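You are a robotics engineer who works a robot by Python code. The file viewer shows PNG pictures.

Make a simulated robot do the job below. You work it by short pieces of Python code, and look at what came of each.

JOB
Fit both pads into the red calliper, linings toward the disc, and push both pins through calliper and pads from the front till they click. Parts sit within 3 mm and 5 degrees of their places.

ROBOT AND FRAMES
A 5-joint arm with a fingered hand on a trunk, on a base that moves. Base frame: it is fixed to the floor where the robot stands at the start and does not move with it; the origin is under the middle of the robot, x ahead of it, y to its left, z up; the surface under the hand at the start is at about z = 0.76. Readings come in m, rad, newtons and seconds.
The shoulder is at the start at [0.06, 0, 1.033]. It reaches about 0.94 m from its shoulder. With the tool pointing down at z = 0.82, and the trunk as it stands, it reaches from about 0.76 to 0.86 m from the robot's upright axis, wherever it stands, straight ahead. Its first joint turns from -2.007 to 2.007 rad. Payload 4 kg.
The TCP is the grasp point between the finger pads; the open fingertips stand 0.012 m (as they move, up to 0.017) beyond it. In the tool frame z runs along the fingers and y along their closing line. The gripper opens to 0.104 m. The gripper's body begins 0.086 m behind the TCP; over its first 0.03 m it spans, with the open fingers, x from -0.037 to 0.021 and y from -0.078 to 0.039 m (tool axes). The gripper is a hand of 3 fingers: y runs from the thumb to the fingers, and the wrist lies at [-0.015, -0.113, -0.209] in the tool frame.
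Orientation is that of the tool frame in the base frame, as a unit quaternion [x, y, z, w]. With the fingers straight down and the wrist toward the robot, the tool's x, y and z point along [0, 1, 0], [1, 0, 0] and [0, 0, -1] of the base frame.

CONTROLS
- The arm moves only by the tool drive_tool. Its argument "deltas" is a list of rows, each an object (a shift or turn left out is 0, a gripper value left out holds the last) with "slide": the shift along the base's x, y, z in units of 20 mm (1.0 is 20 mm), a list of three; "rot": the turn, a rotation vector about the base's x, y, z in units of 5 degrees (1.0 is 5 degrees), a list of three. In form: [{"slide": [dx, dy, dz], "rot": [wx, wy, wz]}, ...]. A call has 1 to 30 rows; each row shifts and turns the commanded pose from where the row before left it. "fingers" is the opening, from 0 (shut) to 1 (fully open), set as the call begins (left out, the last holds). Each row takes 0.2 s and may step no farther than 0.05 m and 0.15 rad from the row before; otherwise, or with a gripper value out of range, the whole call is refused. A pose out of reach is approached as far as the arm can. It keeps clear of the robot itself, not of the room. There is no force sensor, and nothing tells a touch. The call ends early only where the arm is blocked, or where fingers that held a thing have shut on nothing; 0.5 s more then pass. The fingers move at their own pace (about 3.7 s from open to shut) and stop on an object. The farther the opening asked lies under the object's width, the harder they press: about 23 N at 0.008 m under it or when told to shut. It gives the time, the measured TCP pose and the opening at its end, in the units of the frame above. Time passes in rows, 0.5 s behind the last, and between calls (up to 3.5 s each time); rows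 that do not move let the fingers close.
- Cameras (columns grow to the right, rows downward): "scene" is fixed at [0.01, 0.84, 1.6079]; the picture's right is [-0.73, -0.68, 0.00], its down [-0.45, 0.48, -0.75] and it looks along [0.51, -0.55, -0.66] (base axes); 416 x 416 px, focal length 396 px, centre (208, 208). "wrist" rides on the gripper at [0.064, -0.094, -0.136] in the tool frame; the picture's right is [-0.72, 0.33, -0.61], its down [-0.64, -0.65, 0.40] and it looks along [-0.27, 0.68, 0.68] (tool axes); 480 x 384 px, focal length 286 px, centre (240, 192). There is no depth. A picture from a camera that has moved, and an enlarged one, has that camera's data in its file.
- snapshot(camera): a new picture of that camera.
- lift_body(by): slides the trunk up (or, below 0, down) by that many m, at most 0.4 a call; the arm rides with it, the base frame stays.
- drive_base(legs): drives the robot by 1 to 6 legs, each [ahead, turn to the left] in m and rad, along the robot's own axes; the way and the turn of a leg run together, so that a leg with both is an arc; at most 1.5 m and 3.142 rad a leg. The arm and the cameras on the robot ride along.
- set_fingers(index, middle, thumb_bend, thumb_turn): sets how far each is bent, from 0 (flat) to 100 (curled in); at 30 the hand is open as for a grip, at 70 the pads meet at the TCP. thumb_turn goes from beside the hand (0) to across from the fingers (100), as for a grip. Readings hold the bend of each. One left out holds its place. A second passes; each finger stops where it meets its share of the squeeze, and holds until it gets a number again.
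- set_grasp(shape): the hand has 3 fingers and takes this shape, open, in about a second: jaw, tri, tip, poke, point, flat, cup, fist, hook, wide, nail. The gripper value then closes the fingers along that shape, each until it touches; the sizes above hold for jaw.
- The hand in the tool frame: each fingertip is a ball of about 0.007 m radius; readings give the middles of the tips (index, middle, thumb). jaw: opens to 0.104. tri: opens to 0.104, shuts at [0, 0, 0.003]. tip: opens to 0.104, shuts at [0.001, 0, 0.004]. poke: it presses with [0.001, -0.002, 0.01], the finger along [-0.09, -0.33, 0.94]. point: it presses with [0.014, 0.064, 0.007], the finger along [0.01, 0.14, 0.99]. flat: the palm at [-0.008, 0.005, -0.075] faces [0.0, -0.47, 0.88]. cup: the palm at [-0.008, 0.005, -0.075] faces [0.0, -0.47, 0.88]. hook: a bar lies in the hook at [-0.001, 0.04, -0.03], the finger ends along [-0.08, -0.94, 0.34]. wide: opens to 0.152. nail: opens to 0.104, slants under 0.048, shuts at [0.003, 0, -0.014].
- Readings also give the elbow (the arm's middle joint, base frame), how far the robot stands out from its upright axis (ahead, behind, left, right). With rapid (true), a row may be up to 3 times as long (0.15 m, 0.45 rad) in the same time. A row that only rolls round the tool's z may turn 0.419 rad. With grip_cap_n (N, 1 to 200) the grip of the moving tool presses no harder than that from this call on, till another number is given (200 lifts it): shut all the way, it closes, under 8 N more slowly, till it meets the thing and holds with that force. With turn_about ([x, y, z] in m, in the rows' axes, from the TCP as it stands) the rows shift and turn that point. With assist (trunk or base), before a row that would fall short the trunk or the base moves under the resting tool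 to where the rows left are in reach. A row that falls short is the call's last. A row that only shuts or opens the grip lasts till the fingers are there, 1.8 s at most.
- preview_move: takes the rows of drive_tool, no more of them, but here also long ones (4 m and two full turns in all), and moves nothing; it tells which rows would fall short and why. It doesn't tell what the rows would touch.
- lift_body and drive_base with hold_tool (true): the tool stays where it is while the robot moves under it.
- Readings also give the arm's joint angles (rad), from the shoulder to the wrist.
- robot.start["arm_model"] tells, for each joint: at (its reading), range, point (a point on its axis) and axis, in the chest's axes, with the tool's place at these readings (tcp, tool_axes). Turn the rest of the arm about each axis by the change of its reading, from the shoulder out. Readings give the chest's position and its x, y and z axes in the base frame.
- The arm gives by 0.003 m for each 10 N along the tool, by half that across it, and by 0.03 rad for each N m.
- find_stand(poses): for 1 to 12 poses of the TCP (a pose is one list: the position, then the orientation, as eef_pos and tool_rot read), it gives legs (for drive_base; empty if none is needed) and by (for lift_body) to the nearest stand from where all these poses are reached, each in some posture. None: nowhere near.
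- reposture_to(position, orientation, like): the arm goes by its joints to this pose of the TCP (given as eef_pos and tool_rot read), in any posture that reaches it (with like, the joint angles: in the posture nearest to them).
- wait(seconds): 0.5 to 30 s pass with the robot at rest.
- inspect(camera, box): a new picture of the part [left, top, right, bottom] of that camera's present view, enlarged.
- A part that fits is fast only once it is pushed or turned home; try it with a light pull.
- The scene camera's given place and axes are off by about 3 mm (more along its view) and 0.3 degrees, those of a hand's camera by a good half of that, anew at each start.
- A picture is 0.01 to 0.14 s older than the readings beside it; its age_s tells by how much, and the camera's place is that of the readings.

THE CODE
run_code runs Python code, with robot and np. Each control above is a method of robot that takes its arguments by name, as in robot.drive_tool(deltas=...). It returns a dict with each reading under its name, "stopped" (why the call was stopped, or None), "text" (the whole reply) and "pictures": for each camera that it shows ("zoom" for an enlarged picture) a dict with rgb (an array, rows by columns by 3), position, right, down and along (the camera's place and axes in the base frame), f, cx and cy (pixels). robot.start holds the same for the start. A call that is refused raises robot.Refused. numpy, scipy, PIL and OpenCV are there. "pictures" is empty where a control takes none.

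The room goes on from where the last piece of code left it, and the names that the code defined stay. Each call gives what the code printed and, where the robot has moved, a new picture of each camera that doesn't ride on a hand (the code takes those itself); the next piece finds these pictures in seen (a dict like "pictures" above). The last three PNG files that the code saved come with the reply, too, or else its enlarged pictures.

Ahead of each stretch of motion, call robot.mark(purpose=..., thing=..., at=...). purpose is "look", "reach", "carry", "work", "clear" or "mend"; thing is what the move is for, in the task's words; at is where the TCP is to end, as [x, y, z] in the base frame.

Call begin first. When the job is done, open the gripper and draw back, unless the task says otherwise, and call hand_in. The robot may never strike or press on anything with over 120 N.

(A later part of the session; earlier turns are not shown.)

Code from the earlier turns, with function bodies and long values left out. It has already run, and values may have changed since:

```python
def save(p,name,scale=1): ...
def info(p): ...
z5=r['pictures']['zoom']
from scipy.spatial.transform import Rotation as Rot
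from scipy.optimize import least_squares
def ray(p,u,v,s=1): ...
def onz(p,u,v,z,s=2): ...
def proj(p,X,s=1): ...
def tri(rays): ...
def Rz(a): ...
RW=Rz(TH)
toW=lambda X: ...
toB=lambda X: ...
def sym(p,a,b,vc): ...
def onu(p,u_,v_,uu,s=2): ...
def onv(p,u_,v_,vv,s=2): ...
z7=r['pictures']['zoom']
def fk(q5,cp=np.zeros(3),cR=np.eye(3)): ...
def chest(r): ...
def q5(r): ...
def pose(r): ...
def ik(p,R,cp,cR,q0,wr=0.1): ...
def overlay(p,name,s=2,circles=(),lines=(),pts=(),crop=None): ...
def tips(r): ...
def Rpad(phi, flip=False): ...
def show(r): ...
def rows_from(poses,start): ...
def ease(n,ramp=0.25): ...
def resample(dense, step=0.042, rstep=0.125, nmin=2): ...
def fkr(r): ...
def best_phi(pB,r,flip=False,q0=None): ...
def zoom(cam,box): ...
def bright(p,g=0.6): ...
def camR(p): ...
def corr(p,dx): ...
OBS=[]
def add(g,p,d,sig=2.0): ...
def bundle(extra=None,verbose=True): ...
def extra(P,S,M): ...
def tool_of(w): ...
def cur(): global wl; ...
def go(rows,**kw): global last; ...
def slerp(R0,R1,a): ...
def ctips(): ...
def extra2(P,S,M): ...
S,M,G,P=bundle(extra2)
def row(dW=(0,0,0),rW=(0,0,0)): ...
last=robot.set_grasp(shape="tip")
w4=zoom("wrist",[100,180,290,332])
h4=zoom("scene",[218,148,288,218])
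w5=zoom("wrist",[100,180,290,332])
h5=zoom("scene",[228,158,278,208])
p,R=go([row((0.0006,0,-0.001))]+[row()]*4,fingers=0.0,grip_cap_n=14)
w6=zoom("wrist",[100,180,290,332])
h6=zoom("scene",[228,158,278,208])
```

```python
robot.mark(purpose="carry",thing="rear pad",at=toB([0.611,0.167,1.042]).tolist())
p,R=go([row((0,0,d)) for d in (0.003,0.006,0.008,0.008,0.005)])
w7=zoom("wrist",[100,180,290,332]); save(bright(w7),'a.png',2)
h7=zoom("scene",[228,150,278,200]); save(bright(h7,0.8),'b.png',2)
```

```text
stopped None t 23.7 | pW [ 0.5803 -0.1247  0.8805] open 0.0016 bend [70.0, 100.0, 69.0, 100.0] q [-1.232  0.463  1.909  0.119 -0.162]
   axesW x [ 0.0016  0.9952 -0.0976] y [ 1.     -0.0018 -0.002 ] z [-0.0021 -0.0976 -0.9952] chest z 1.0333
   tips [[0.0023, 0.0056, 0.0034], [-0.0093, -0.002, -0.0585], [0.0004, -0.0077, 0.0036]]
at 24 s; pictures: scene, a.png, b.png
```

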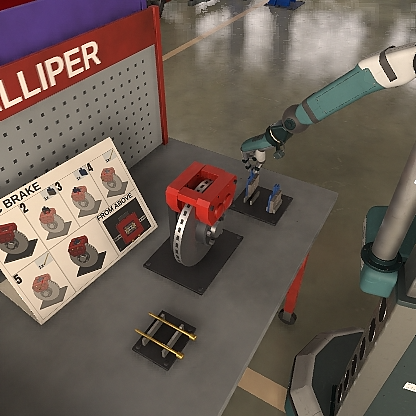

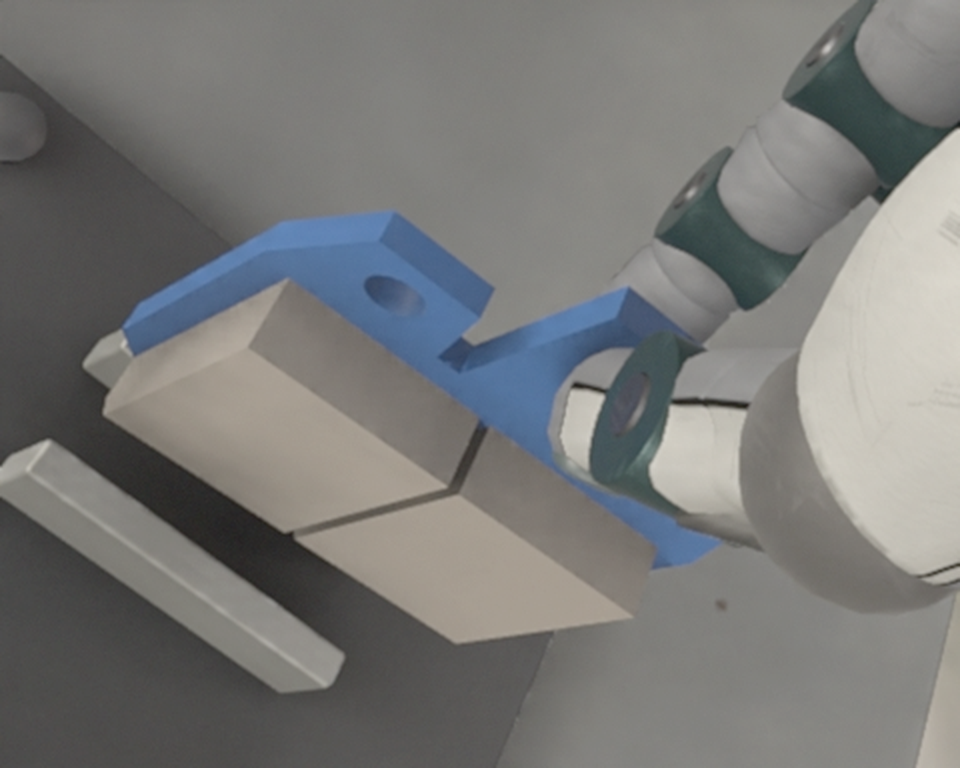

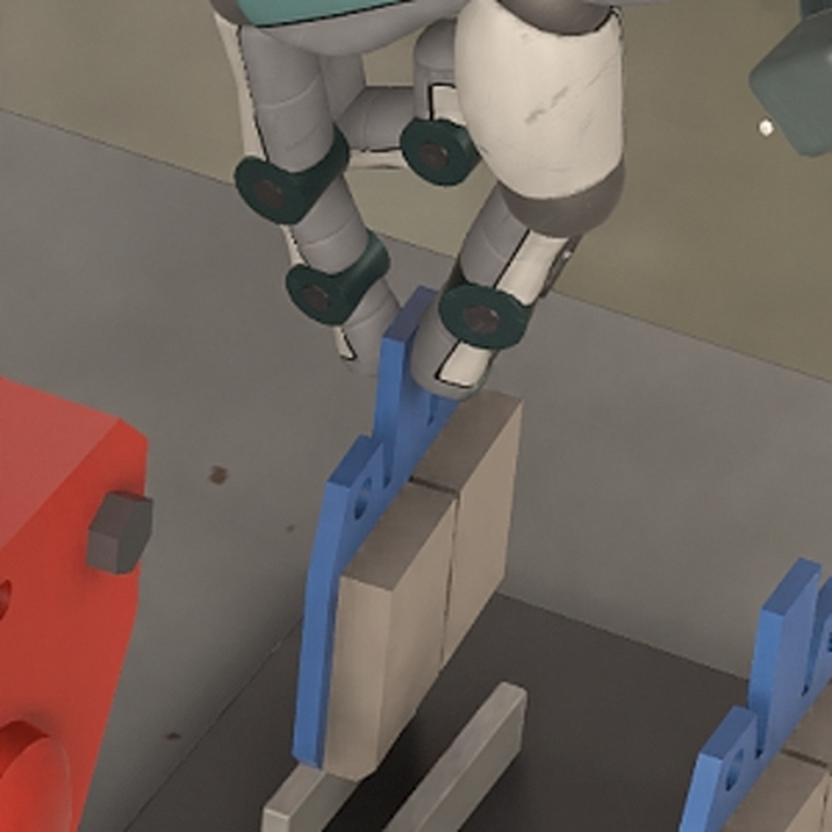

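```python
PP0=dict(t=0.005,hw=0.024,ew=0.032,ei=0.016,ez=0.008,tw=0.009,tz=0.026,lt=0.0105,lw=0.033,lbw=0.0335,lz=-0.012,lz2=-0.060,W=0.038,sz=-0.008,cz=-0.056)
def padpts(d):
    o={}
    for s,k in ((1,'l'),(-1,'r')):
        o['h'+k]=(0,s*d['hw'],0); o['hb'+k]=(d['t'],s*d['hw'],0); o['e'+k+'f']=(0,s*d['ew'],d['ez']); o['e'+k+'b']=(d['t'],s*d['ew'],d['ez'])
        o['i'+k+'f']=(0,s*d['ei'],d['ez']); o['i'+k+'b']=(d['t'],s*d['ei'],d['ez'])
        o['tf'+k]=(0,s*d['tw'],d['tz']); o['tb'+k]=(d['t'],s*d['tw'],d['tz'])
        o['l'+k]=(-d['lt'],s*d['lw'],d['lz']); o['lb'+k]=(0,s*d['lbw'],d['lz']); o['ld'+k]=(-d['lt'],s*d['lw'],d['lz2'])
        o['s'+k+'f']=(0,s*d['W'],d['sz']); o['s'+k+'b']=(d['t'],s*d['W'],d['sz']); o['c'+k+'f']=(0,s*d['W'],d['cz']); o['c'+k+'b']=(d['t'],s*d['W'],d['cz'])
    return {k:np.array(v) for k,v in o.items()}
o0=[(corr(p_,S if g=='S' else M+G[g]),{n[2:]:uv}) for g,p_,n,uv,sg in OBS if n.startswith('A_')]
o7=[(corr(w7,M),dict(elb=(396,210),elf=(380,241),hl=(394,295),tbl=(629,286),tfl=(617,318),ll=(249,347),lr=(633,617),lbl=(288,278),lbr=(655,546),ldl=(104,411),ldr=(457,643),ilf=(480,318),ilb=(495,288),slf=(263,252),slb=(280,222),clf=(124,327),clb=(139,303))),
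    (corr(h7,S),dict(elb=(328,481),elf=(349,488),hl=(363,499),tbl=(383,335),tfl=(404,341),ll=(389,589),lr=(522,401),lbl=(340,574),lbr=(484,390),ldl=(378,768),ldr=(506,583),clb=(293,755),clf=(314,762)))]
def padres(x,obs,pts):
    Rp=RW@Rot.from_rotvec(x[3:6]).as_matrix(); t=toB(x[:3])
    return np.concatenate([(proj(c,t+Rp@pts[k],2)-np.array(uv))/2 for c,d in obs for k,uv in d.items()])
keys=list(PP0)
def f(x):
    pts=padpts(dict(zip(keys,x[12:]))); return np.r_[padres(x[:6],o0,pts),padres(x[6:12],o7,pts)]
s=least_squares(f,np.r_[0.5775,-0.123,0.828,0,0,0,0.5775,-0.123,0.858,0,0,0,list(PP0.values())],x_scale=0.001,loss='soft_l1')
PP=dict(zip(keys,s.x[12:])); print({k:round(v*1000,2) for k,v in PP.items()}); print(s.x[:3],np.degrees(s.x[3:6]),s.x[6:9],np.degrees(s.x[9:12]),np.sqrt(np.mean(s.fun**2)),np.abs(s.fun).max())
PADP=padpts(PP)
p,R=tool_of(w7); padT=(R.T@(toB(s.x[6:9])-p),R.T@RW@Rot.from_rotvec(s.x[9:12]).as_matrix()); print(padT)
# calliper with corrected scene camera
vc=np.mean([toW(P[k])[1] for k in ('cp_fl','cp_fr','cp_nl','cp_nr')]); z5c=corr(z5,S); print('vc',vc)
for nm,a,b in [('front holes',(590,468),(699,346)),('rear holes',(250,340),(366,226)),('back top',(32,345),(332,69)),('front top',(503,527),(780,223)),('front inner',(372,477),(651,180)),('rear inner',(157,393),(451,110)),('bridge inner',(217,351),(403,163)),('bridge outer',(139,425),(467,102))]:
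    print(nm,*sym(z5c,np.array(a),np.array(b),vc))
```

```text
{'t': np.float64(4.64), 'hw': np.float64(24.13), 'ew': np.float64(32.04), 'ei': np.float64(16.08), 'ez': np.float64(8.0), 'tw': np.float64(9.01), 'tz': np.float64(26.22), 'lt': np.float64(10.61), 'lw': np.float64(32.8), 'lbw': np.float64(32.99), 'lz': np.float64(-11.75), 'lz2': np.float64(-55.61), 'W': np.float64(38.01), 'sz': np.float64(-11.02), 'cz': np.float64(-54.12)}
[ 0.5776 -0.1231  0.8276] [-0.3307 -0.7024 -0.2381] [ 0.5784 -0.1254  0.8583] [-0.6085 -0.2527  2.856 ] 0.8317786620292031 4.880498653974001
(array([ 0.0015, -0.0019,  0.0222]), array([[ 0.0508,  0.9949, -0.0871],
       [ 0.9986, -0.0515, -0.0066],
       [-0.0111, -0.0867, -0.9962]]))
vc 0.16737175526647818
front holes [0.5297 0.0241 1.0178] [ 0.2696  0.2387 -0.2787 -0.2468]
rear holes [0.6144 0.0241 1.0184] [ 0.1754  0.1774 -0.1812 -0.1832]
back top [0.6458 0.0603 1.0288] [ 1.0678  1.1422 -1.157  -1.2376]
front top [0.5296 0.0605 1.0281] [ 1.3856  1.2388 -1.5074 -1.3477]
front inner [0.5614 0.0601 1.028 ] [-0.1796 -0.1692  0.1951  0.1837]
rear inner [0.6139 0.0603 1.0287] [ 1.1579  1.1827 -1.2559 -1.2828]
bridge inner [0.6133 0.0391 1.0264] [-1.2913 -1.3147  1.3611  1.3857]
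bridge outer [0.6138 0.068  1.0258] [-0.207  -0.2108  0.2269  0.231 ]
at 24 s; pictures: none, as the robot has not moved
```

```python
def tool_for(objT,pW,rW=(0,0,0)):
    Ro=RW@Rot.from_rotvec(np.radians(rW)).as_matrix(); R=Ro@objT[1].T; return toB(pW)-R@objT[0],R
def fk_off():
    p,R=tool_of(wl); pf,Rf=fkr(last); return Rf.T@(p-pf),Rf.T@R
OFF=np.array([0,0.0017,0.0005])
def fk2(q,cp,cR):
    p,R=fk(q,cp,cR); return p+R@OFF,R
def stand_for(p,R,q0=None):
    cp,cR=chest(last); q0=q5(last) if q0 is None else q0
    def f(x):
        a=fk2(x[:5],cp+cR[:,0]*x[5],cR); return np.r_[a[0]-p,Rot.from_matrix(a[1]@R.T).as_rotvec()]
    s=least_squares(f,np.r_[q0,0]); return s.x[:5],s.x[5],np.abs(s.fun).max()
print(fk_off())
pt,Rt=tool_for(padT,[0.606,0.1674,1.112]); qt,D,e=stand_for(pt,Rt); print(toW(pt),qt,D,e)
cp,cR=chest(last); qs=q5(last); p0,R0=fk2(qs,cp,cR); p1,R1=fk2(qt,cp,cR); print(toW(p1))
dense=[(p0+(p1-p0)*np.array([s**1.5,s**1.5,s]),slerp(R0,R1,s**1.5)) for s in np.linspace(0,1,40)]
rows=rows_from(resample(dense,step=0.032),dense[0]); print(len(rows),robot.preview_move(deltas=rows)['text'])
p,R=go(rows)
print('pad',toW(p+R@padT[0]))
if abs(p[2]-pt[2])<0.006 and last['stopped'] is None:
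    last=robot.drive_base(legs=[[float(D),0]]); print(last['text'].split('chest axes')[1]); p,R=cur(); show(last)
    print('pad',toW(p+R@padT[0]),np.degrees(Rot.from_matrix(RW.T@R@padT[1]).as_rotvec()))
    save(bright(wl),'a.png',2)
    h8=zoom("scene",[160,115,250,205]); save(bright(h8,0.8),'b.png',2)
```

```text
(array([-0.0005,  0.0015,  0.0011]), array([[ 1.    ,  0.0004,  0.0001],
       [-0.0004,  1.    , -0.0003],
       [-0.0001,  0.0003,  1.    ]]))
[0.6081 0.1678 1.1342] [-1.1956  0.5391  1.0247  0.9335 -0.1455] -0.3360244620135489 7.791989276029199e-12
[ 0.6773 -0.161   1.1342]
11 every row is in reach
fingertips at the last pose, as now bent (base frame): [[0.7, -0.005, 1.129], [0.694, -0.012, 1.193], [0.688, -0.009, 1.131]]
stopped None t 26.8 | pW [ 0.6773 -0.1614  1.1359] open 0.0016 bend [70.0, 100.0, 69.0, 100.0] q [-1.197  0.536  1.025  0.932 -0.148]
   axesW x [ 0.0452  0.995  -0.0896] y [ 0.9989 -0.0457 -0.0036] z [-0.0077 -0.0893 -0.996 ] chest z 1.0333
   tips [[0.0023, 0.0056, 0.0034], [-0.0093, -0.002, -0.0585], [0.0007, -0.0079, 0.0031]]
pad [ 0.6753 -0.1618  1.1137]
: [[0.4186, -0.9082, 0.0002], [0.9082, 0.4186, -0.0005], [0.0003, 0.0004, 1.0]]
stopped None t 29.3
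 pW [0.6077 0.1743 1.1351] open 0.0016 bend [70.0, 100.0, 69.0, 100.0] q [-1.197  0.534  1.03   0.929 -0.148]
 axesW x [ 0.0465  0.9948 -0.0905] y [ 0.9989 -0.0469 -0.0023] z [-0.0065 -0.0903 -0.9959]
 chestW [-0.0696  0.3331  1.0326] head -65.25446791652574 robot [-0.138, 0.308, -1.144] fk-diff [-0.0005 -0.0003  0.0003]
 tips [[0.0023, 0.0056, 0.0034], [-0.0093, -0.002, -0.0585], [0.0007, -0.0079, 0.0031]]
pad [0.6052 0.1741 1.1126] [-0.1132 -0.092   0.3454]
at 29 s; pictures: scene, a.png, b.png
```

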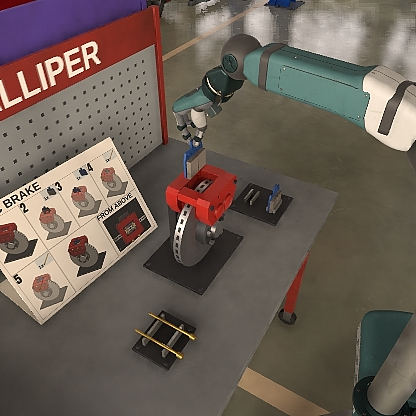

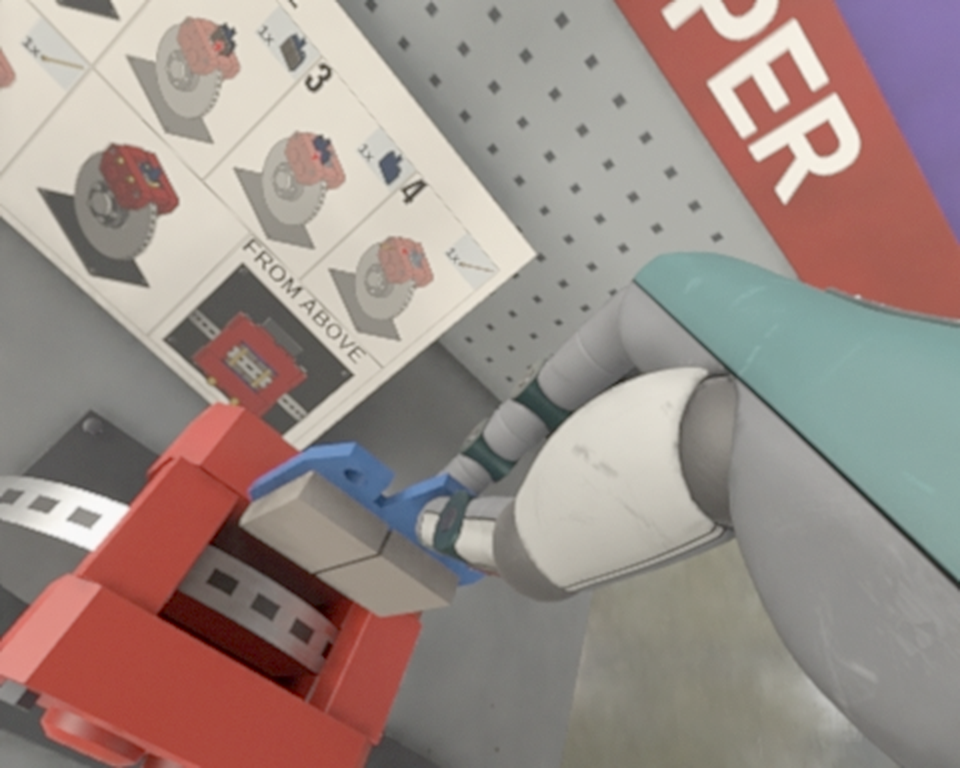

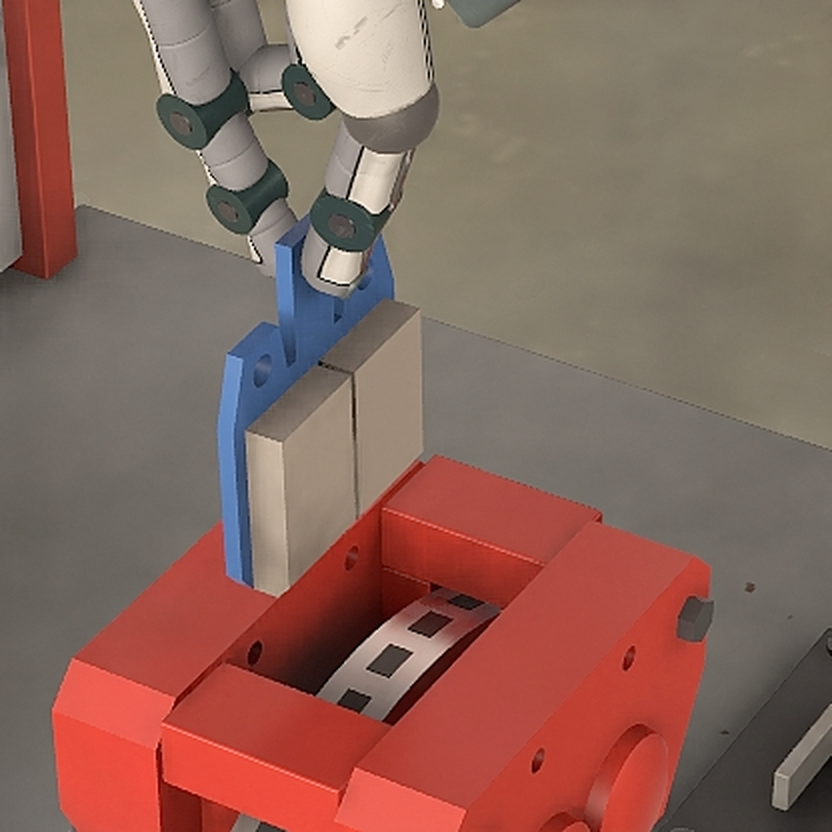

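```python
w8a=zoom("wrist",[0,195,150,315]); save(bright(w8a),'a.png',2)
w8b=zoom("wrist",[60,215,250,367+0]); save(bright(w8b),'b.png',2)
h8=zoom("scene",[172,136,222,186]); save(bright(h8,0.8),'c.png',2)
```

```text
at 29 s; pictures: a.png, b.png, c.png
```

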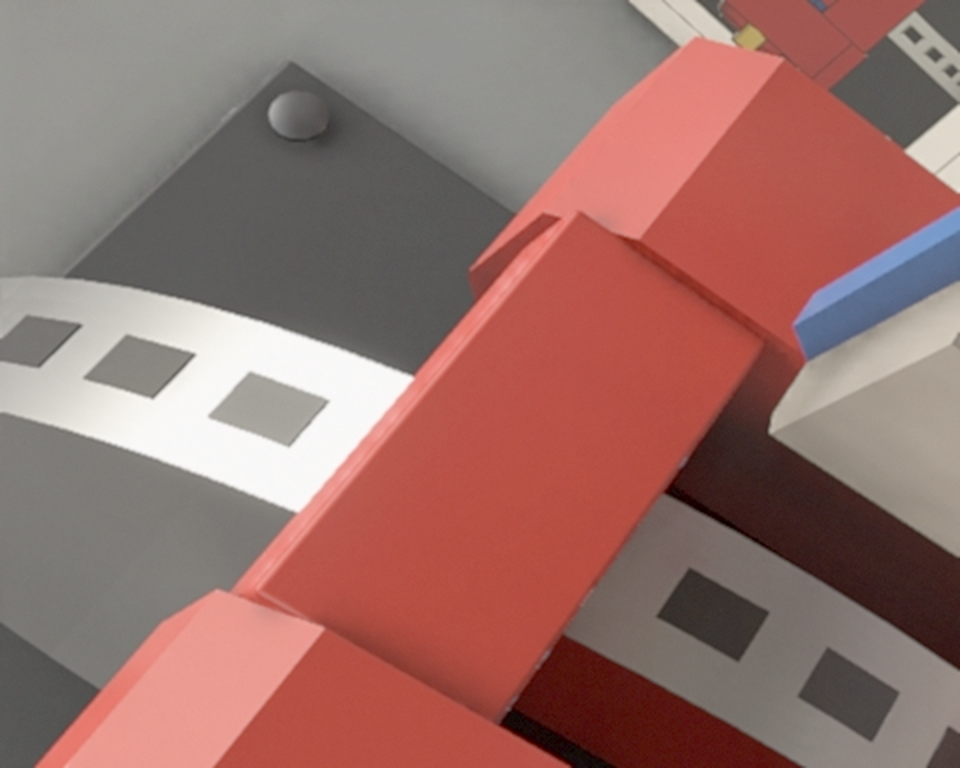

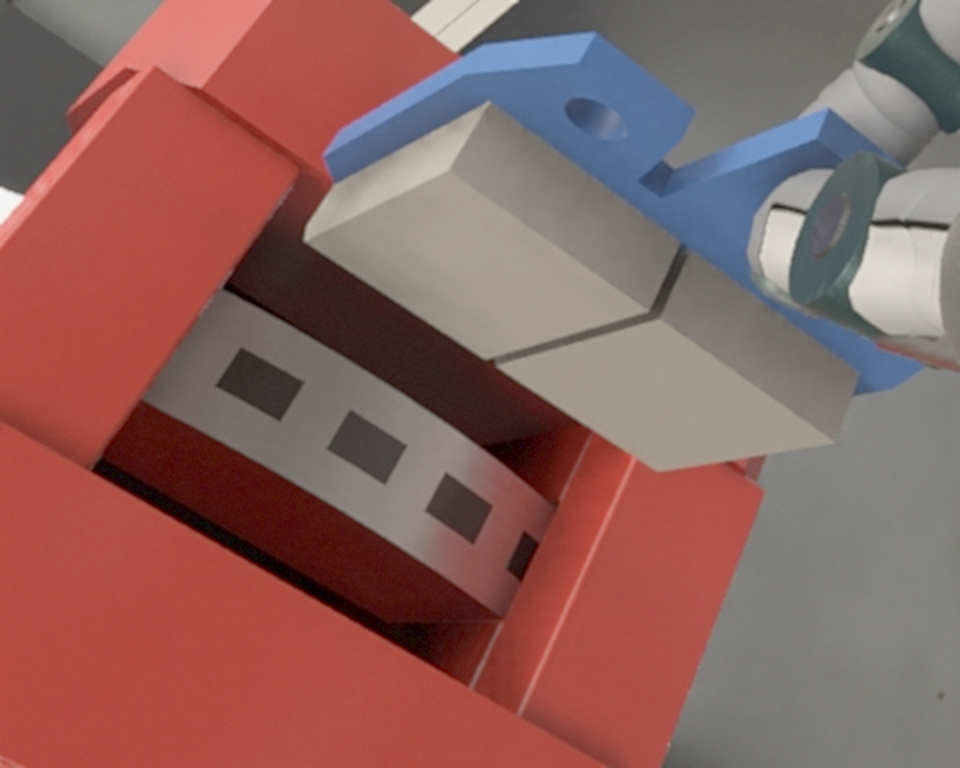

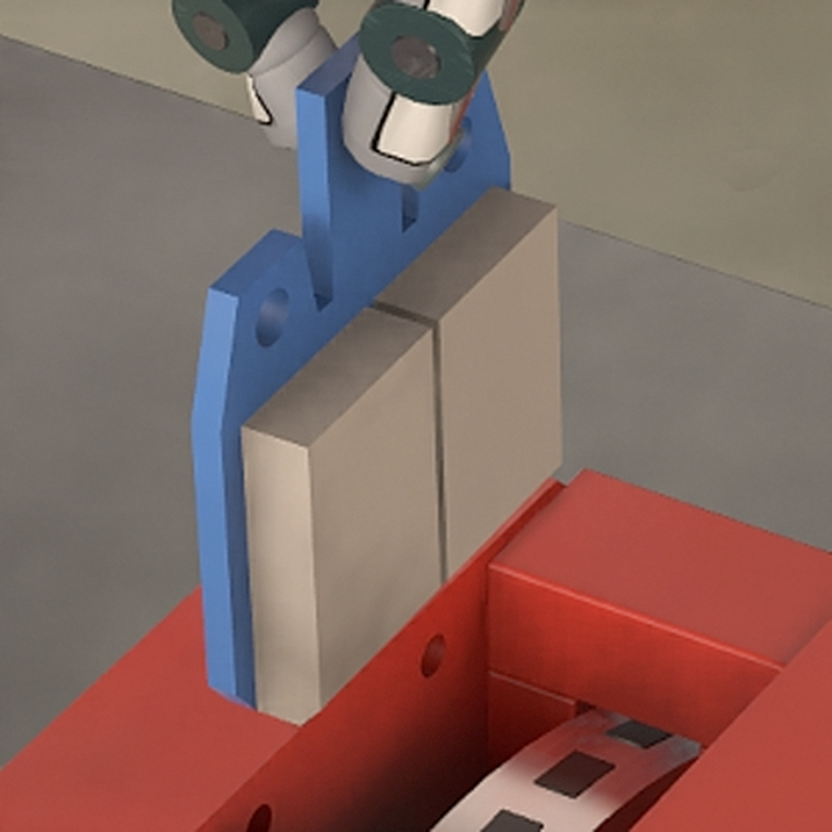

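```python
add('w8',w8a,{'C_btl':(781,56),'C_bcl':(697,37),'C_ril':(638,237),'C_fil':(323,627),'C_fcl':(217,589),'cp_fl':(292,61)},2)
add('S',z5,{'C_btl':(32,345),'C_bcl':(7,410),'C_ril':(157,393),'C_fil':(372,477),'C_fcl':(346,543)},1.5)
add('w8',w8b,{'V0_bl':(351,410),'V0_br':(407,445),'V0_fr':(386,483),'V0_fl':(328,447),'V1_bl':(446,473),'V1_br':(493,506),'V1_fr':(473,543),'V1_fl':(425,511),'Vm_br':(304,382),'Vm_fr':(279,421)},1.5)
add('S',z7,{'V0_br':(412,400),'V0_fr':(456,416),'V0_fl':(407,467),'V0_bl':(363,451),'V1_br':(492,335),'V1_fr':(536,351),'V1_fl':(490,388),'V1_bl':(444,373),'Vm_br':(331,490),'Vm_fr':(374,506)},2)
d8w=dict(elb=(596,31),elf=(581,64),hl=(596,119),tbl=(829,108),tfl=(818,141),ll=(450,171),lr=(834,441),lbl=(489,101),lbr=(856,371),ldl=(304,238),ldr=(659,470),ilf=(681,143),ilb=(696,111),clf=(324,156),clb=(338,131),slf=(464,77),slb=(481,46))
d8s=dict(elb=(207,287),elf=(238,298),hl=(272,317),tbl=(296,87),tfl=(326,96),ll=(309,447),lr=(557,207),lbl=(242,426),lbr=(498,187),ldl=(320,713),ldr=(562,464),ilf=(302,238),ilb=(274,229),slb=(191,419),slf=(222,430),clb=(207,685),clf=(237,695))
add('w8',w8b,{'P8_'+k:v for k,v in d8w.items()},2); add('S',h8,{'P8_'+k:v for k,v in d8s.items()},2)
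import time; t0=time.time()
S,M,G,P=bundle(extra2,verbose=False); print(time.time()-t0); print(S,M,G)
for k in P:
    if k[0] in 'CVc' : print(k,toW(P[k]))
o8=[(corr(w8b,M+G['w8']),d8w),(corr(h8,S),d8s)]
def f(x):
    pts=padpts(dict(zip(keys,x[6:]))); return padres(x[:6],o8,pts)
s=least_squares(f,np.r_[0.605,0.174,1.112,0,0,0,list(PP.values())],x_scale=0.001,loss='soft_l1')
PP=dict(zip(keys,s.x[6:])); PADP=padpts(PP); print({k:float(round(v*1000,2)) for k,v in PP.items()}); print(s.x[:3],np.degrees(s.x[3:6]),np.sqrt(np.mean(s.fun**2)),np.abs(s.fun).max())
p,R=tool_of(w8b); padT=(R.T@(toB(s.x[:3])-p),R.T@RW@Rot.from_rotvec(s.x[3:6]).as_matrix()); print(padT)
vc=np.mean([toW(P[k])[1] for k in ('V0_bl','V0_br','V0_fl','V0_fr')]); z5c=corr(z5,S); print('vc',vc)
for nm,a,b in [('front holes',(590,468),(699,346)),('rear holes',(250,340),(366,226)),('back top',(32,345),(332,69)),('front top',(503,527),(780,223)),('front inner',(372,477),(651,180)),('rear inner',(157,393),(451,110)),('bridge inner',(217,351),(403,163)),('bridge outer',(139,425),(467,102))]:
    print(nm,*sym(z5c,np.array(a),np.array(b),vc))
```

```text
5.949263572692871
[ 0.0009  0.0024 -0.     -0.0012  0.0024 -0.0012] [ 0.0003 -0.0005  0.0008 -0.0017  0.      0.0011] {'w0': array([ 0.0001,  0.0001, -0.    , -0.0002,  0.0002, -0.0004]), 'w1': array([ 0.0003, -0.0001,  0.0001, -0.0003,  0.0005,  0.0002]), 'w2': array([-0.0004,  0.    ,  0.    , -0.    , -0.0004,  0.    ]), 'w8': array([-0.    ,  0.    , -0.0001,  0.0003, -0.0003,  0.0003])}
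C_bcl [0.6472 0.2371 1.0167]
C_btl [0.6462 0.2281 1.0286]
C_fcl [0.562  0.2379 1.017 ]
C_fil [0.5618 0.2279 1.0276]
C_ril [0.6147 0.2278 1.0282]
V0_bl [0.5919 0.1732 1.0092]
V0_br [0.5915 0.1616 1.0101]
V0_fl [0.585  0.1734 1.0094]
V0_fr [0.5847 0.1616 1.01  ]
V1_bl [0.5918 0.1522 1.0082]
V1_br [0.5914 0.1408 1.0072]
V1_fl [0.5847 0.1525 1.0086]
V1_fr [0.5845 0.141  1.0074]
Vm_br [0.5914 0.1827 1.0093]
Vm_fr [0.5844 0.1829 1.0096]
cp_fl [0.7091 0.2871 0.7658]
cp_fr [0.7088 0.0481 0.7659]
cp_nl [0.5197 0.2871 0.7659]
cp_nr [0.5195 0.0478 0.7659]
{'t': 4.73, 'hw': 24.3, 'ew': 32.25, 'ei': 16.05, 'ez': 7.74, 'tw': 8.79, 'tz': 25.79, 'lt': 10.42, 'lw': 33.29, 'lbw': 33.33, 'lz': -12.19, 'lz2': -56.05, 'W': 38.22, 'sz': -10.15, 'cz': -54.14}
[0.6048 0.1743 1.1133] [-0.4891  0.5487  0.5521] 0.7261821710454452 2.618836454352447
(array([ 0.0015, -0.0024,  0.0214]), array([[ 0.0553,  0.9953, -0.0801],
       [ 0.9985, -0.0551,  0.0042],
       [-0.0002, -0.0802, -0.9968]]))
vc 0.16745254434742438
front holes [0.5302 0.0242 1.0173] [ 0.2433  0.2156 -0.2515 -0.2229]
rear holes [0.6148 0.0241 1.0178] [ 0.1372  0.1389 -0.1417 -0.1435]
back top [0.6462 0.0603 1.0282] [ 0.963   1.0317 -1.0438 -1.1182]
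front top [0.5301 0.0606 1.0275] [ 1.3179  1.1793 -1.4342 -1.2835]
front inner [0.5619 0.0601 1.0274] [-0.258  -0.2433  0.2803  0.2643]
rear inner [0.6143 0.0603 1.028 ] [ 1.0614  1.0856 -1.1515 -1.1779]
bridge inner [0.6137 0.0392 1.0258] [-1.3527 -1.3791  1.4261  1.4539]
bridge outer [0.6142 0.0681 1.0252] [-0.3131 -0.3192  0.3432  0.3499]
at 29 s; pictures: none, as the robot has not moved
```

```python
UC,VC,ZT,ZH=0.5882,0.1675,1.028,1.0175
def oncyl(p,u_,v_,rad=0.125,ztop=1.0093):
    o,d=ray(p,u_,v_,2);o=toW(o);d=toW(d); c=np.array([VC,ztop-rad]); a=d[1:]@d[1:]; b=2*d[1:]@(o[1:]-c); cc=(o[1:]-c)@(o[1:]-c)-rad**2
    return o+d*(-b-np.sqrt(b*b-4*a*cc))/(2*a)
c8=corr(w8b,M+G['w8'])
print([oncyl(c8,*q) for q in [(223,288),(480,443),(143,402),(503,618)]])
def reach_obj(objT,pW,rW=(0,0,0),wr=(1,1,1),at=np.zeros(3)):
    # relative 5-DOF solution: returns model poses (start,end)
    cp,cR=chest(last); qs=q5(last); pm,Rm=fk2(qs,cp,cR); pc,Rc=tool_of(wl); dp=pc-pm; dR=Rc@Rm.T
    Ro=RW@Rot.from_rotvec(np.radians(rW)).as_matrix()
    def f(q):
        p,R=fk2(q,cp,cR); p=p+dp; R=dR@R
        return np.r_[100*(p+R@(objT[0]+objT[1]@at)-toB(pW)),np.array(wr)*toW(Rot.from_matrix(R@objT[1]@Ro.T).as_rotvec())]
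    s=least_squares(f,qs); print('  rot left (deg)',np.degrees(s.fun[3:]/np.maximum(np.array(wr),1e-9)),'q',s.x)
    return (pm,Rm),fk2(s.x,cp,cR)
def line(a,b,step=0.01,pw=1,rstep=0.1):
    dense=[(a[0]+(b[0]-a[0])*np.array([1-(1-s)**pw]*2+[s]),slerp(a[1],b[1],1-(1-s)**pw)) for s in np.linspace(0,1,40)]
    return rows_from(resample(dense,step=step,rstep=rstep),dense[0])
def objpose(T):
    p,R=tool_of(wl); return toW(p+R@T[0]),np.degrees(Rot.from_matrix(RW.T@R@T[1]).as_rotvec())
CAL={'ril':(UC+.0264,VC+.0603,ZT),'fil':(UC-.0264,VC+.0603,ZT-.0004),'rir':(UC+.0264,VC-.0603,ZT),'fir':(UC-.0264,VC-.0603,ZT-.0004),'rhl':(UC+.0264,VC+.0241,ZH+.0003),'rhr':(UC+.0264,VC-.0241,ZH+.0003),'fhl':(UC-.058,VC+.0241,ZH-.0002),'fhr':(UC-.058,VC-.0241,ZH-.0002)}
def calpts(): return [toB(v) for v in CAL.values()]+[P[k] for k in P if k[0]=='V']
def padworld(T):
    p,R=tool_of(wl); return [p+R@(T[0]+T[1]@v) for k,v in PADP.items()]
a,b=reach_obj(padT,[0.6075,VC,1.091],rW=(0,0.2,0),wr=(0.6,1,1))
p,R=go(line(a,b,step=0.007,pw=2)); print(objpose(padT))
w9=zoom("wrist",[70,200,250,344]); overlay(bright(corr(w9,M)),'a.png',pts=calpts()+padworld(padT))
h9=zoom("scene",[172,143,227,198]); overlay(bright(corr(h9,S),0.8),'b.png',pts=calpts()+padworld(padT))
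```

```text
[array([0.5986, 0.2018, 1.0045]), array([0.5989, 0.1489, 1.0079]), array([0.5779, 0.2018, 1.0045]), array([0.5779, 0.1272, 1.0026])]
  rot left (deg) [-0.4483  0.0285 -0.114 ] q [-1.1876  0.5364  1.0907  0.8604 -0.1453]
stopped None t 30.6 | pW [0.6094 0.1676 1.1124] open 0.0016 bend [70.0, 100.0, 69.0, 100.0] q [-1.189  0.534  1.093  0.86  -0.145]
   axesW x [ 0.0568  0.9944 -0.0886] y [ 0.9984 -0.0568  0.0017] z [-0.0034 -0.0886 -0.9961] chest z 1.0326
   tips [[0.0023, 0.0056, 0.0034], [-0.0093, -0.002, -0.0585], [0.0007, -0.0079, 0.0031]]
(array([0.6071, 0.1674, 1.0909]), array([-0.4827,  0.1711, -0.0982]))
at 31 s; pictures: scene, a.png, b.png
```

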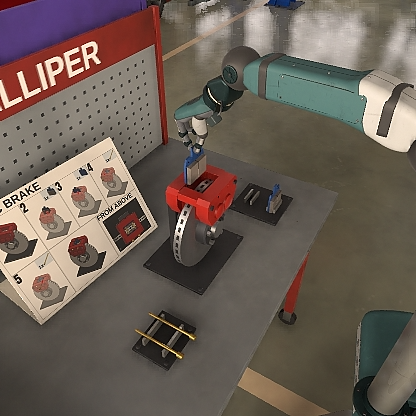

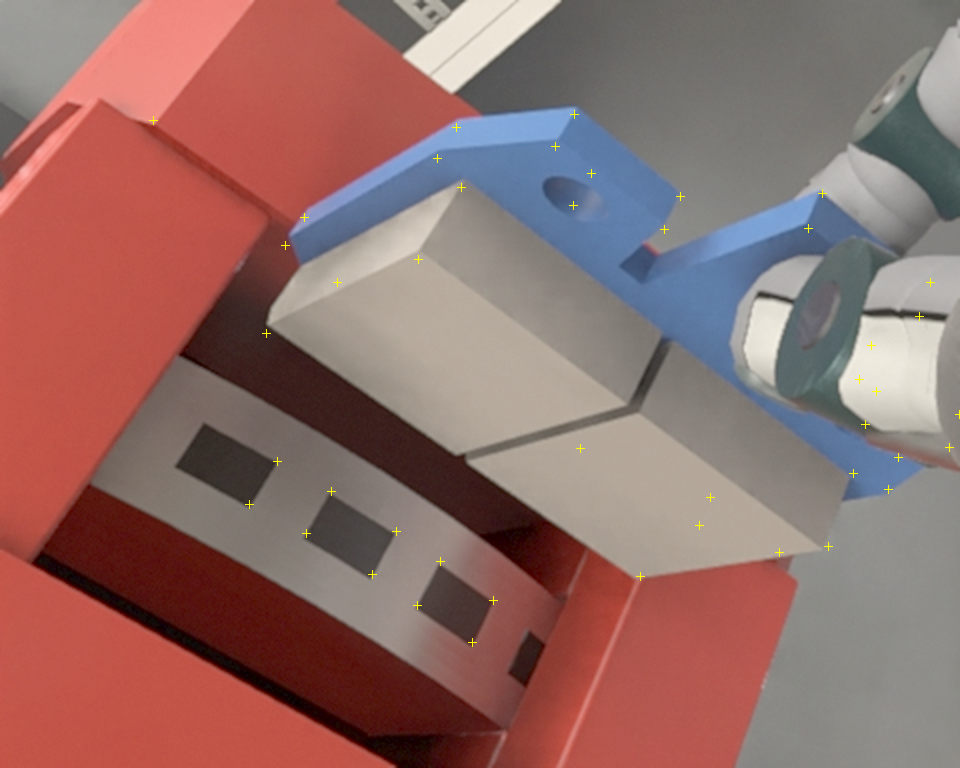

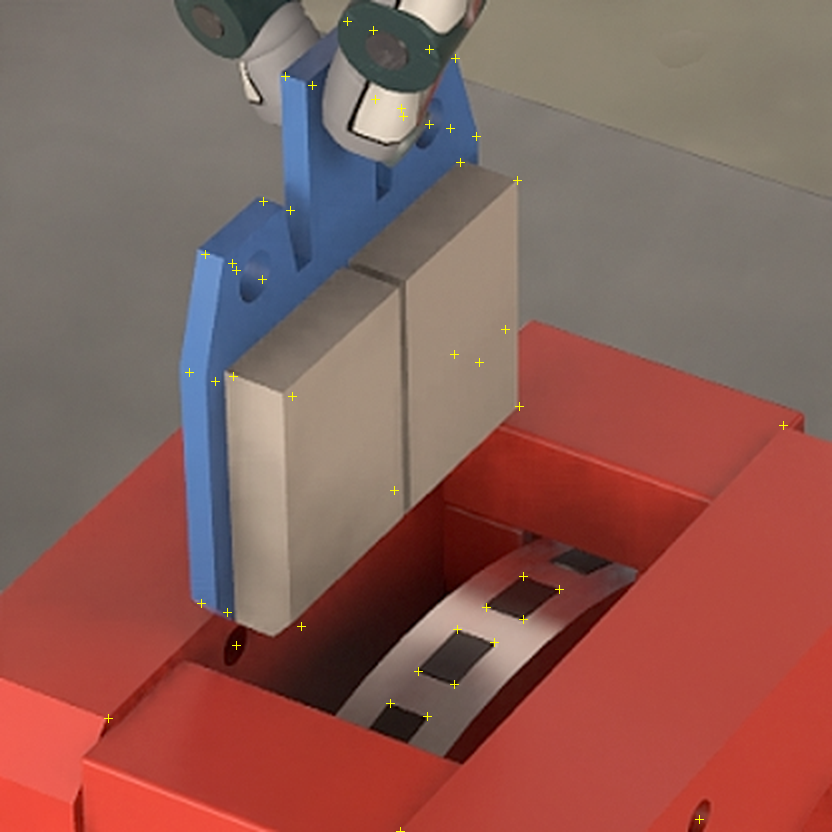

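```python
def fitpad(obs,x0):
    s=least_squares(lambda x:padres(x,obs,PADP),x0,x_scale=0.001,loss='soft_l1')
    print('pad',s.x[:3],np.degrees(s.x[3:]),'rms',np.sqrt(np.mean(s.fun**2)))
    p,R=tool_of(wl); return (R.T@(toB(s.x[:3])-p),R.T@RW@Rot.from_rotvec(s.x[3:6]).as_matrix())
padT=fitpad([(corr(w9,M),dict(elb=(576,107),elf=(559,139),hl=(575,199),tbl=(822,192),tfl=(809,226),ll=(421,252),lr=(825,548),lbl=(463,179),lbr=(850,475),ldl=(266,321),ldr=(638,577),clf=(288,236))),
 (corr(h9,S),dict(elb=(196,248),elf=(224,258),hl=(255,276),tbl=(281,74),tfl=(308,83),ll=(284,392),lr=(518,181),lbl=(224,371),lbr=(463,163),ldl=(291,621),ldr=(519,407),clb=(191,599)))],[0.607,0.167,1.091,0,0,0])
a,b=reach_obj(padT,[0.6093,VC+0.0002,1.0725],rW=(0,0,-0.5),wr=(1,1,0.5))
```

```text
pad [0.6071 0.1679 1.0916] [-0.3444 -0.1797 -1.404 ] rms 0.8479747586070445
  rot left (deg) [-0.3132  0.0524 -0.8799] q [-1.1893  0.5441  1.1292  0.8178 -0.1452]
at 31 s; pictures: none, as the robot has not moved
```

```python
a,b=reach_obj(padT,[0.6094,VC,1.0725-0.05],rW=(0,0,0),wr=(0.8,1,1),at=np.array([0,0,-0.05]))
p,R=go(line(a,b,step=0.005,pw=1)); print(objpose(padT))
w10=zoom("wrist",[70,190,250,334]); overlay(bright(corr(w10,M)),'a.png',pts=calpts()+padworld(padT))
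h10=zoom("scene",[172,146,227,201]); overlay(bright(corr(h10,S),0.8),'b.png',pts=calpts()+padworld(padT))
```

```text
rot left (deg) [-0.9494  0.1051 -0.4064] q [-1.1916  0.5444  1.1288  0.8171 -0.1636]
stopped None t 31.8 | pW [0.6112 0.168  1.0917] open 0.0016 bend [70.0, 100.0, 69.0, 100.0] q [-1.19   0.546  1.129  0.819 -0.157]
   axesW x [ 0.0431  0.9945 -0.0958] y [ 0.999  -0.0437 -0.0045] z [-0.0087 -0.0955 -0.9954] chest z 1.0326
   tips [[0.0023, 0.0056, 0.0034], [-0.0093, -0.002, -0.0585], [0.0007, -0.0079, 0.0031]]
(array([0.6087, 0.1682, 1.0709]), array([-0.742 ,  0.1879, -0.6507]))
at 32 s; pictures: scene, a.png, b.png
```

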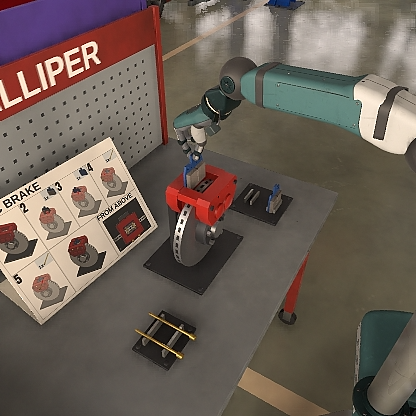

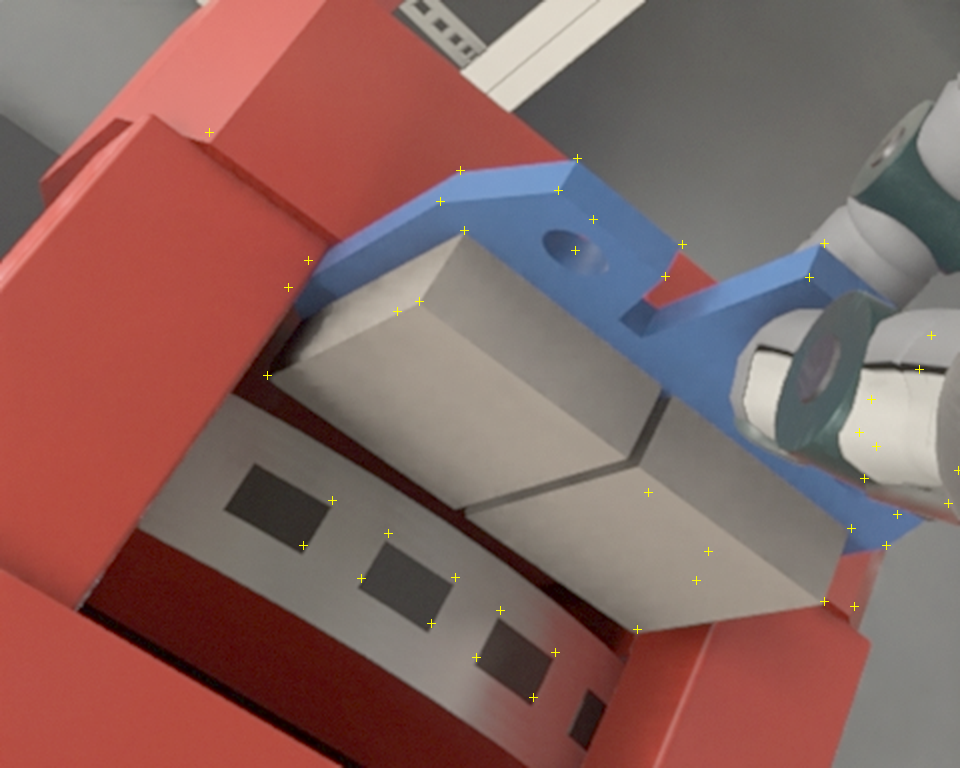

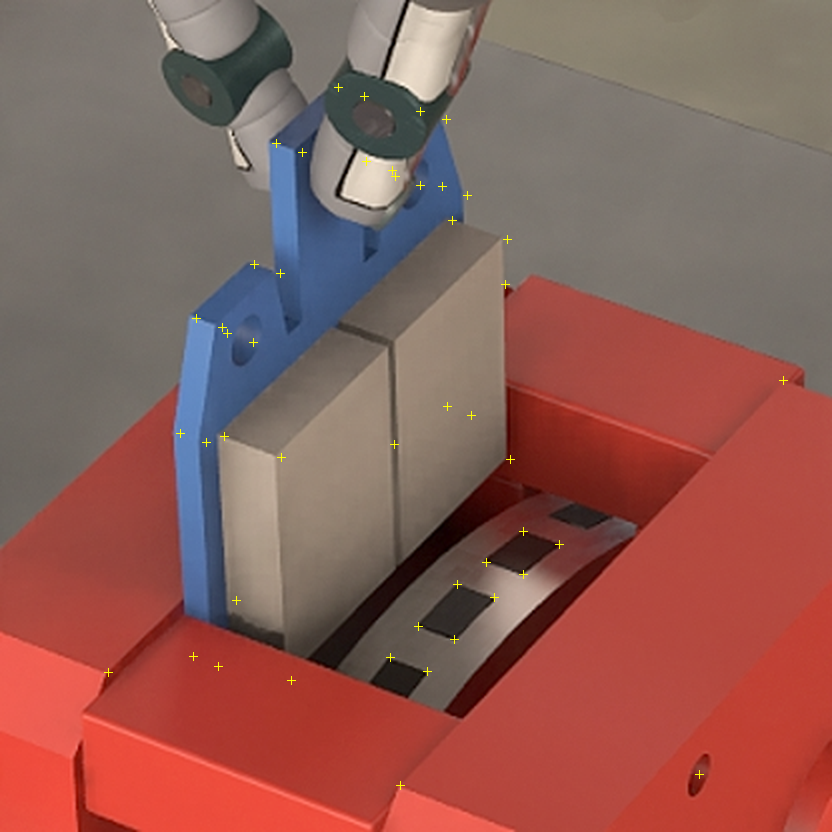

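```python
p,R=go([row((0,0,-d)) for d in (0.002,0.003,0.004,0.003)]); print(objpose(padT))
w11=zoom("wrist",[70,190,250,334]); overlay(bright(corr(w11,M)),'a.png',pts=calpts()+padworld(padT))
h11=zoom("scene",[172,146,227,201]); overlay(bright(corr(h11,S),0.8),'b.png',pts=calpts()+padworld(padT))
```

```text
stopped None t 33.0 | pW [0.6127 0.1684 1.0812] open 0.0016 bend [70.0, 100.0, 69.0, 100.0] q [-1.192  0.552  1.155  0.789 -0.157]
   axesW x [ 0.0438  0.9947 -0.0934] y [ 0.999  -0.0443 -0.0042] z [-0.0083 -0.0931 -0.9956] chest z 1.0326
   tips [[0.0023, 0.0056, 0.0034], [-0.0093, -0.002, -0.0585], [0.0007, -0.0079, 0.0031]]
(array([0.6102, 0.1686, 1.0604]), array([-0.6043,  0.1662, -0.6857]))
at 33 s; pictures: scene, a.png, b.png
```

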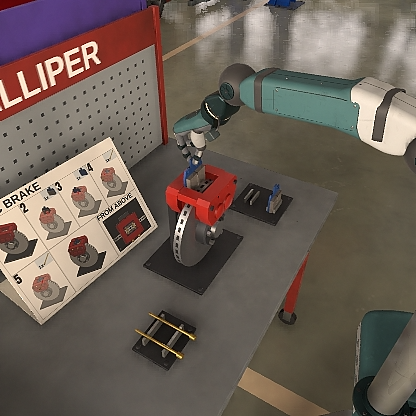

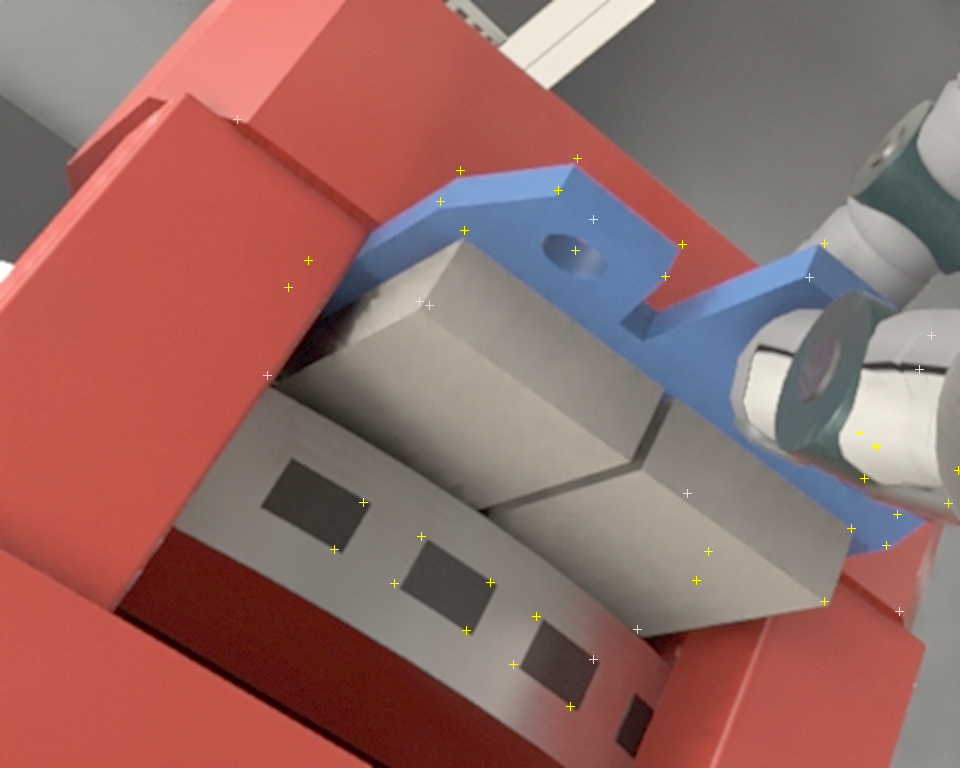

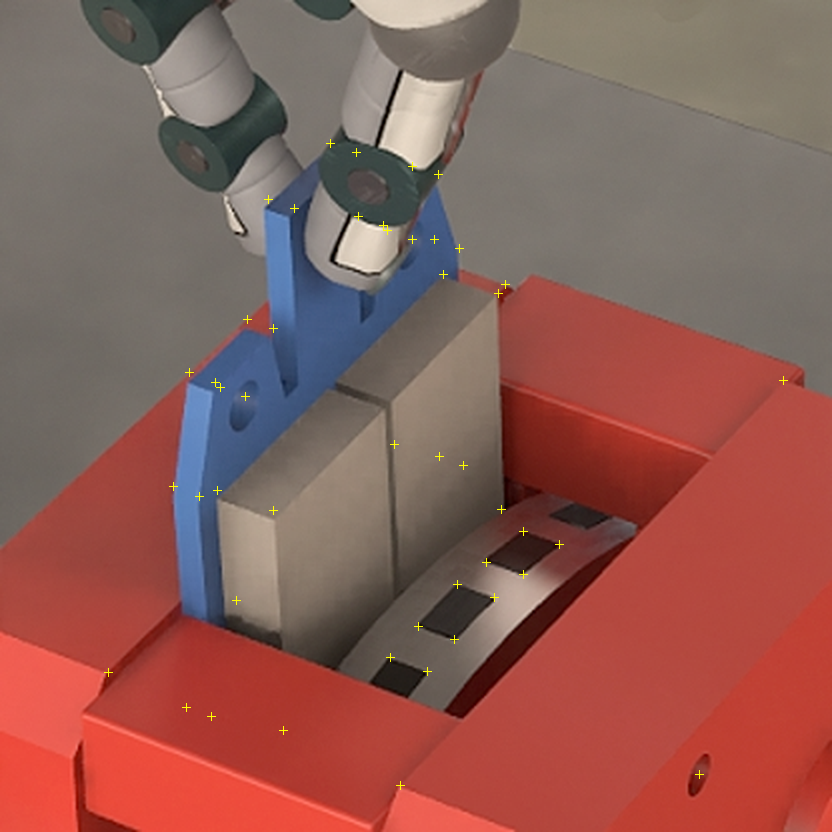

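```python
p,R=go([row((-0.0003*d/0.0395,-0.0005*d/0.0395,-d)) for d in (0.004,0.007,0.008,0.008,0.007,0.0035,0.002)]); print(objpose(padT))
w12=zoom("wrist",[70,170,270,330]); overlay(bright(corr(w12,M)),'a.png',pts=calpts()+padworld(padT))
h12=zoom("scene",[178,155,223,200]); overlay(bright(corr(h12,S),0.8),'b.png',pts=calpts(),circles=ctips())
```

```text
stopped None t 34.6 | pW [0.6137 0.1678 1.0439] open 0.0 bend [70.0, 100.0, 70.0, 100.0] q [-1.19   0.562  1.244  0.688 -0.159]
   axesW x [ 0.0456  0.9944 -0.0953] y [ 0.9989 -0.0463 -0.0049] z [-0.0093 -0.095  -0.9954] chest z 1.0326
   tips [[0.0023, 0.0056, 0.0034], [-0.0093, -0.002, -0.0585], [0.0007, -0.0079, 0.0031]]
(array([0.6112, 0.1679, 1.0231]), array([-0.7147,  0.2084, -0.7968]))
at 35 s; pictures: scene, a.png, b.png
```

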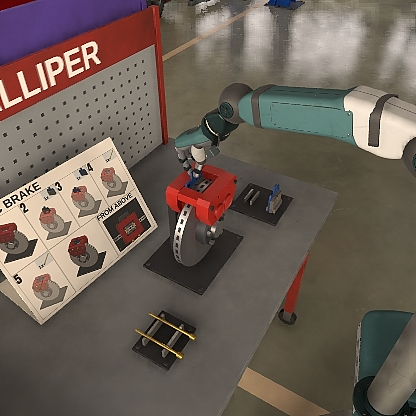

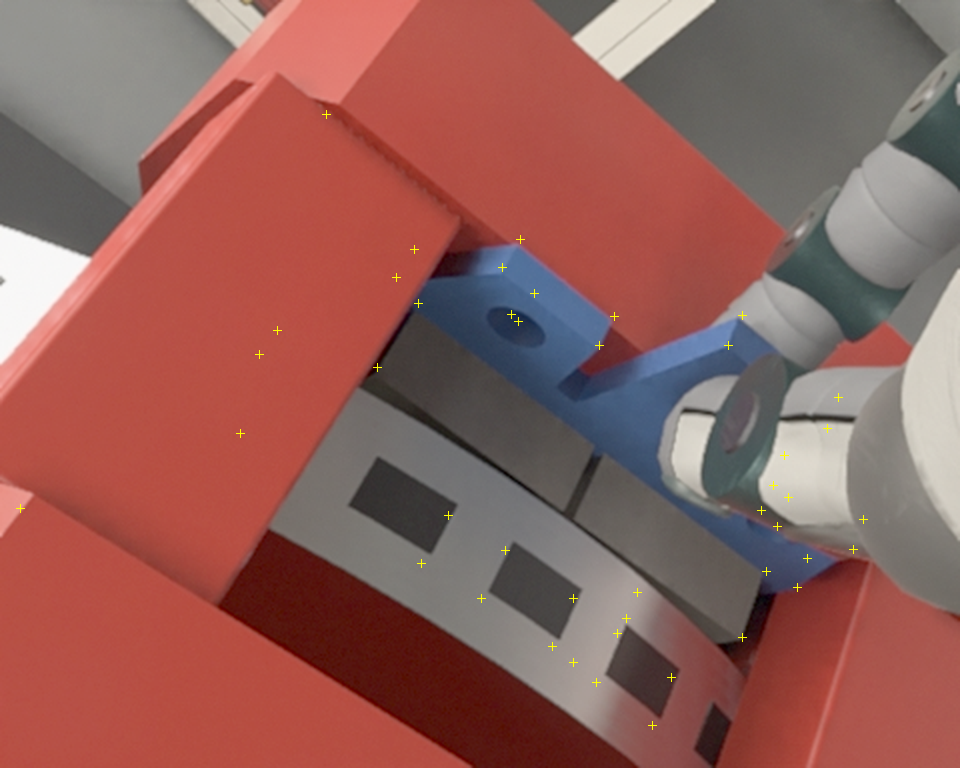

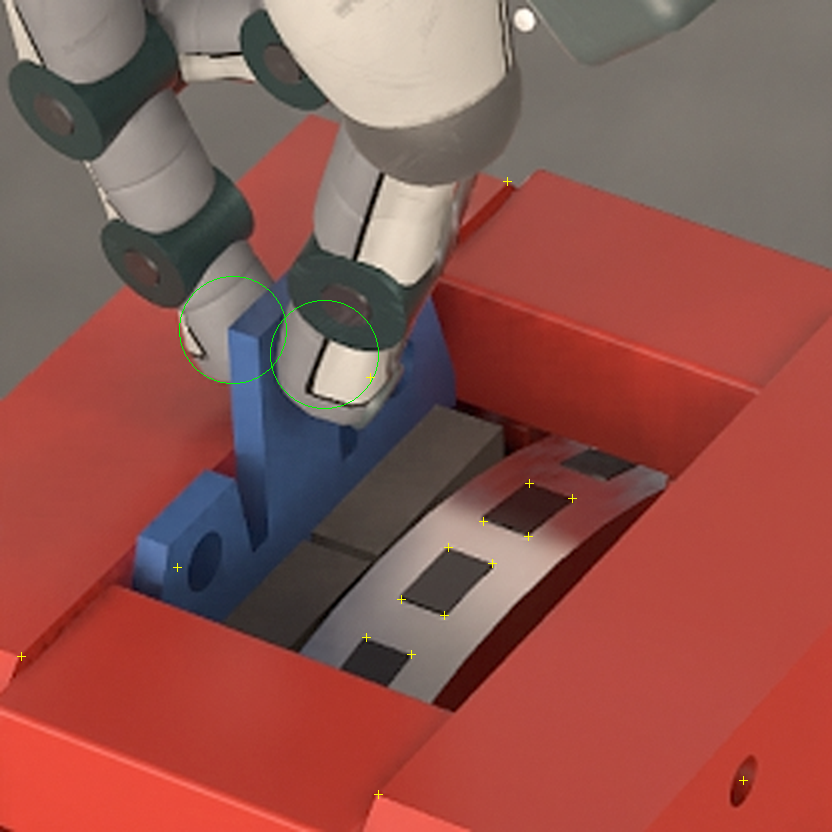

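```python
c=corr(h12,S)
def fit_scene(c,d,x0,fix):
    def f(x): return np.r_[padres(x,[(c,d)],PADP),[(x[i]-v)/sg for i,v,sg in fix]]
    s=least_squares(f,x0,x_scale=0.001); print(s.x[:3],np.degrees(s.x[3:]),np.sqrt(np.mean(s.fun**2))); return s.x
d=dict(hl=(205,562),elb=(137,535),elf=(167,546),tbl=(229,326),tfl=(259,337),ilb=(206,471),lbr=(440,405),lr=(502,427))
fit_scene(c,d,[0.6095,VC,1.02,0,0,0],[(0,0.6096,0.0002),(4,0,0.005)])
fit_scene(c,d,[0.6095,VC,1.02,0,0,0],[(1,VC,0.0002),(4,0,0.005)])
```

```text
[0.6096 0.1684 1.0218] [-0.6267  0.2891 -0.5941] 0.7003252839313527
[0.6102 0.1675 1.021 ] [-0.6586  0.2949 -0.6482] 0.7107769320866844
at 35 s; pictures: none, as the robot has not moved
```

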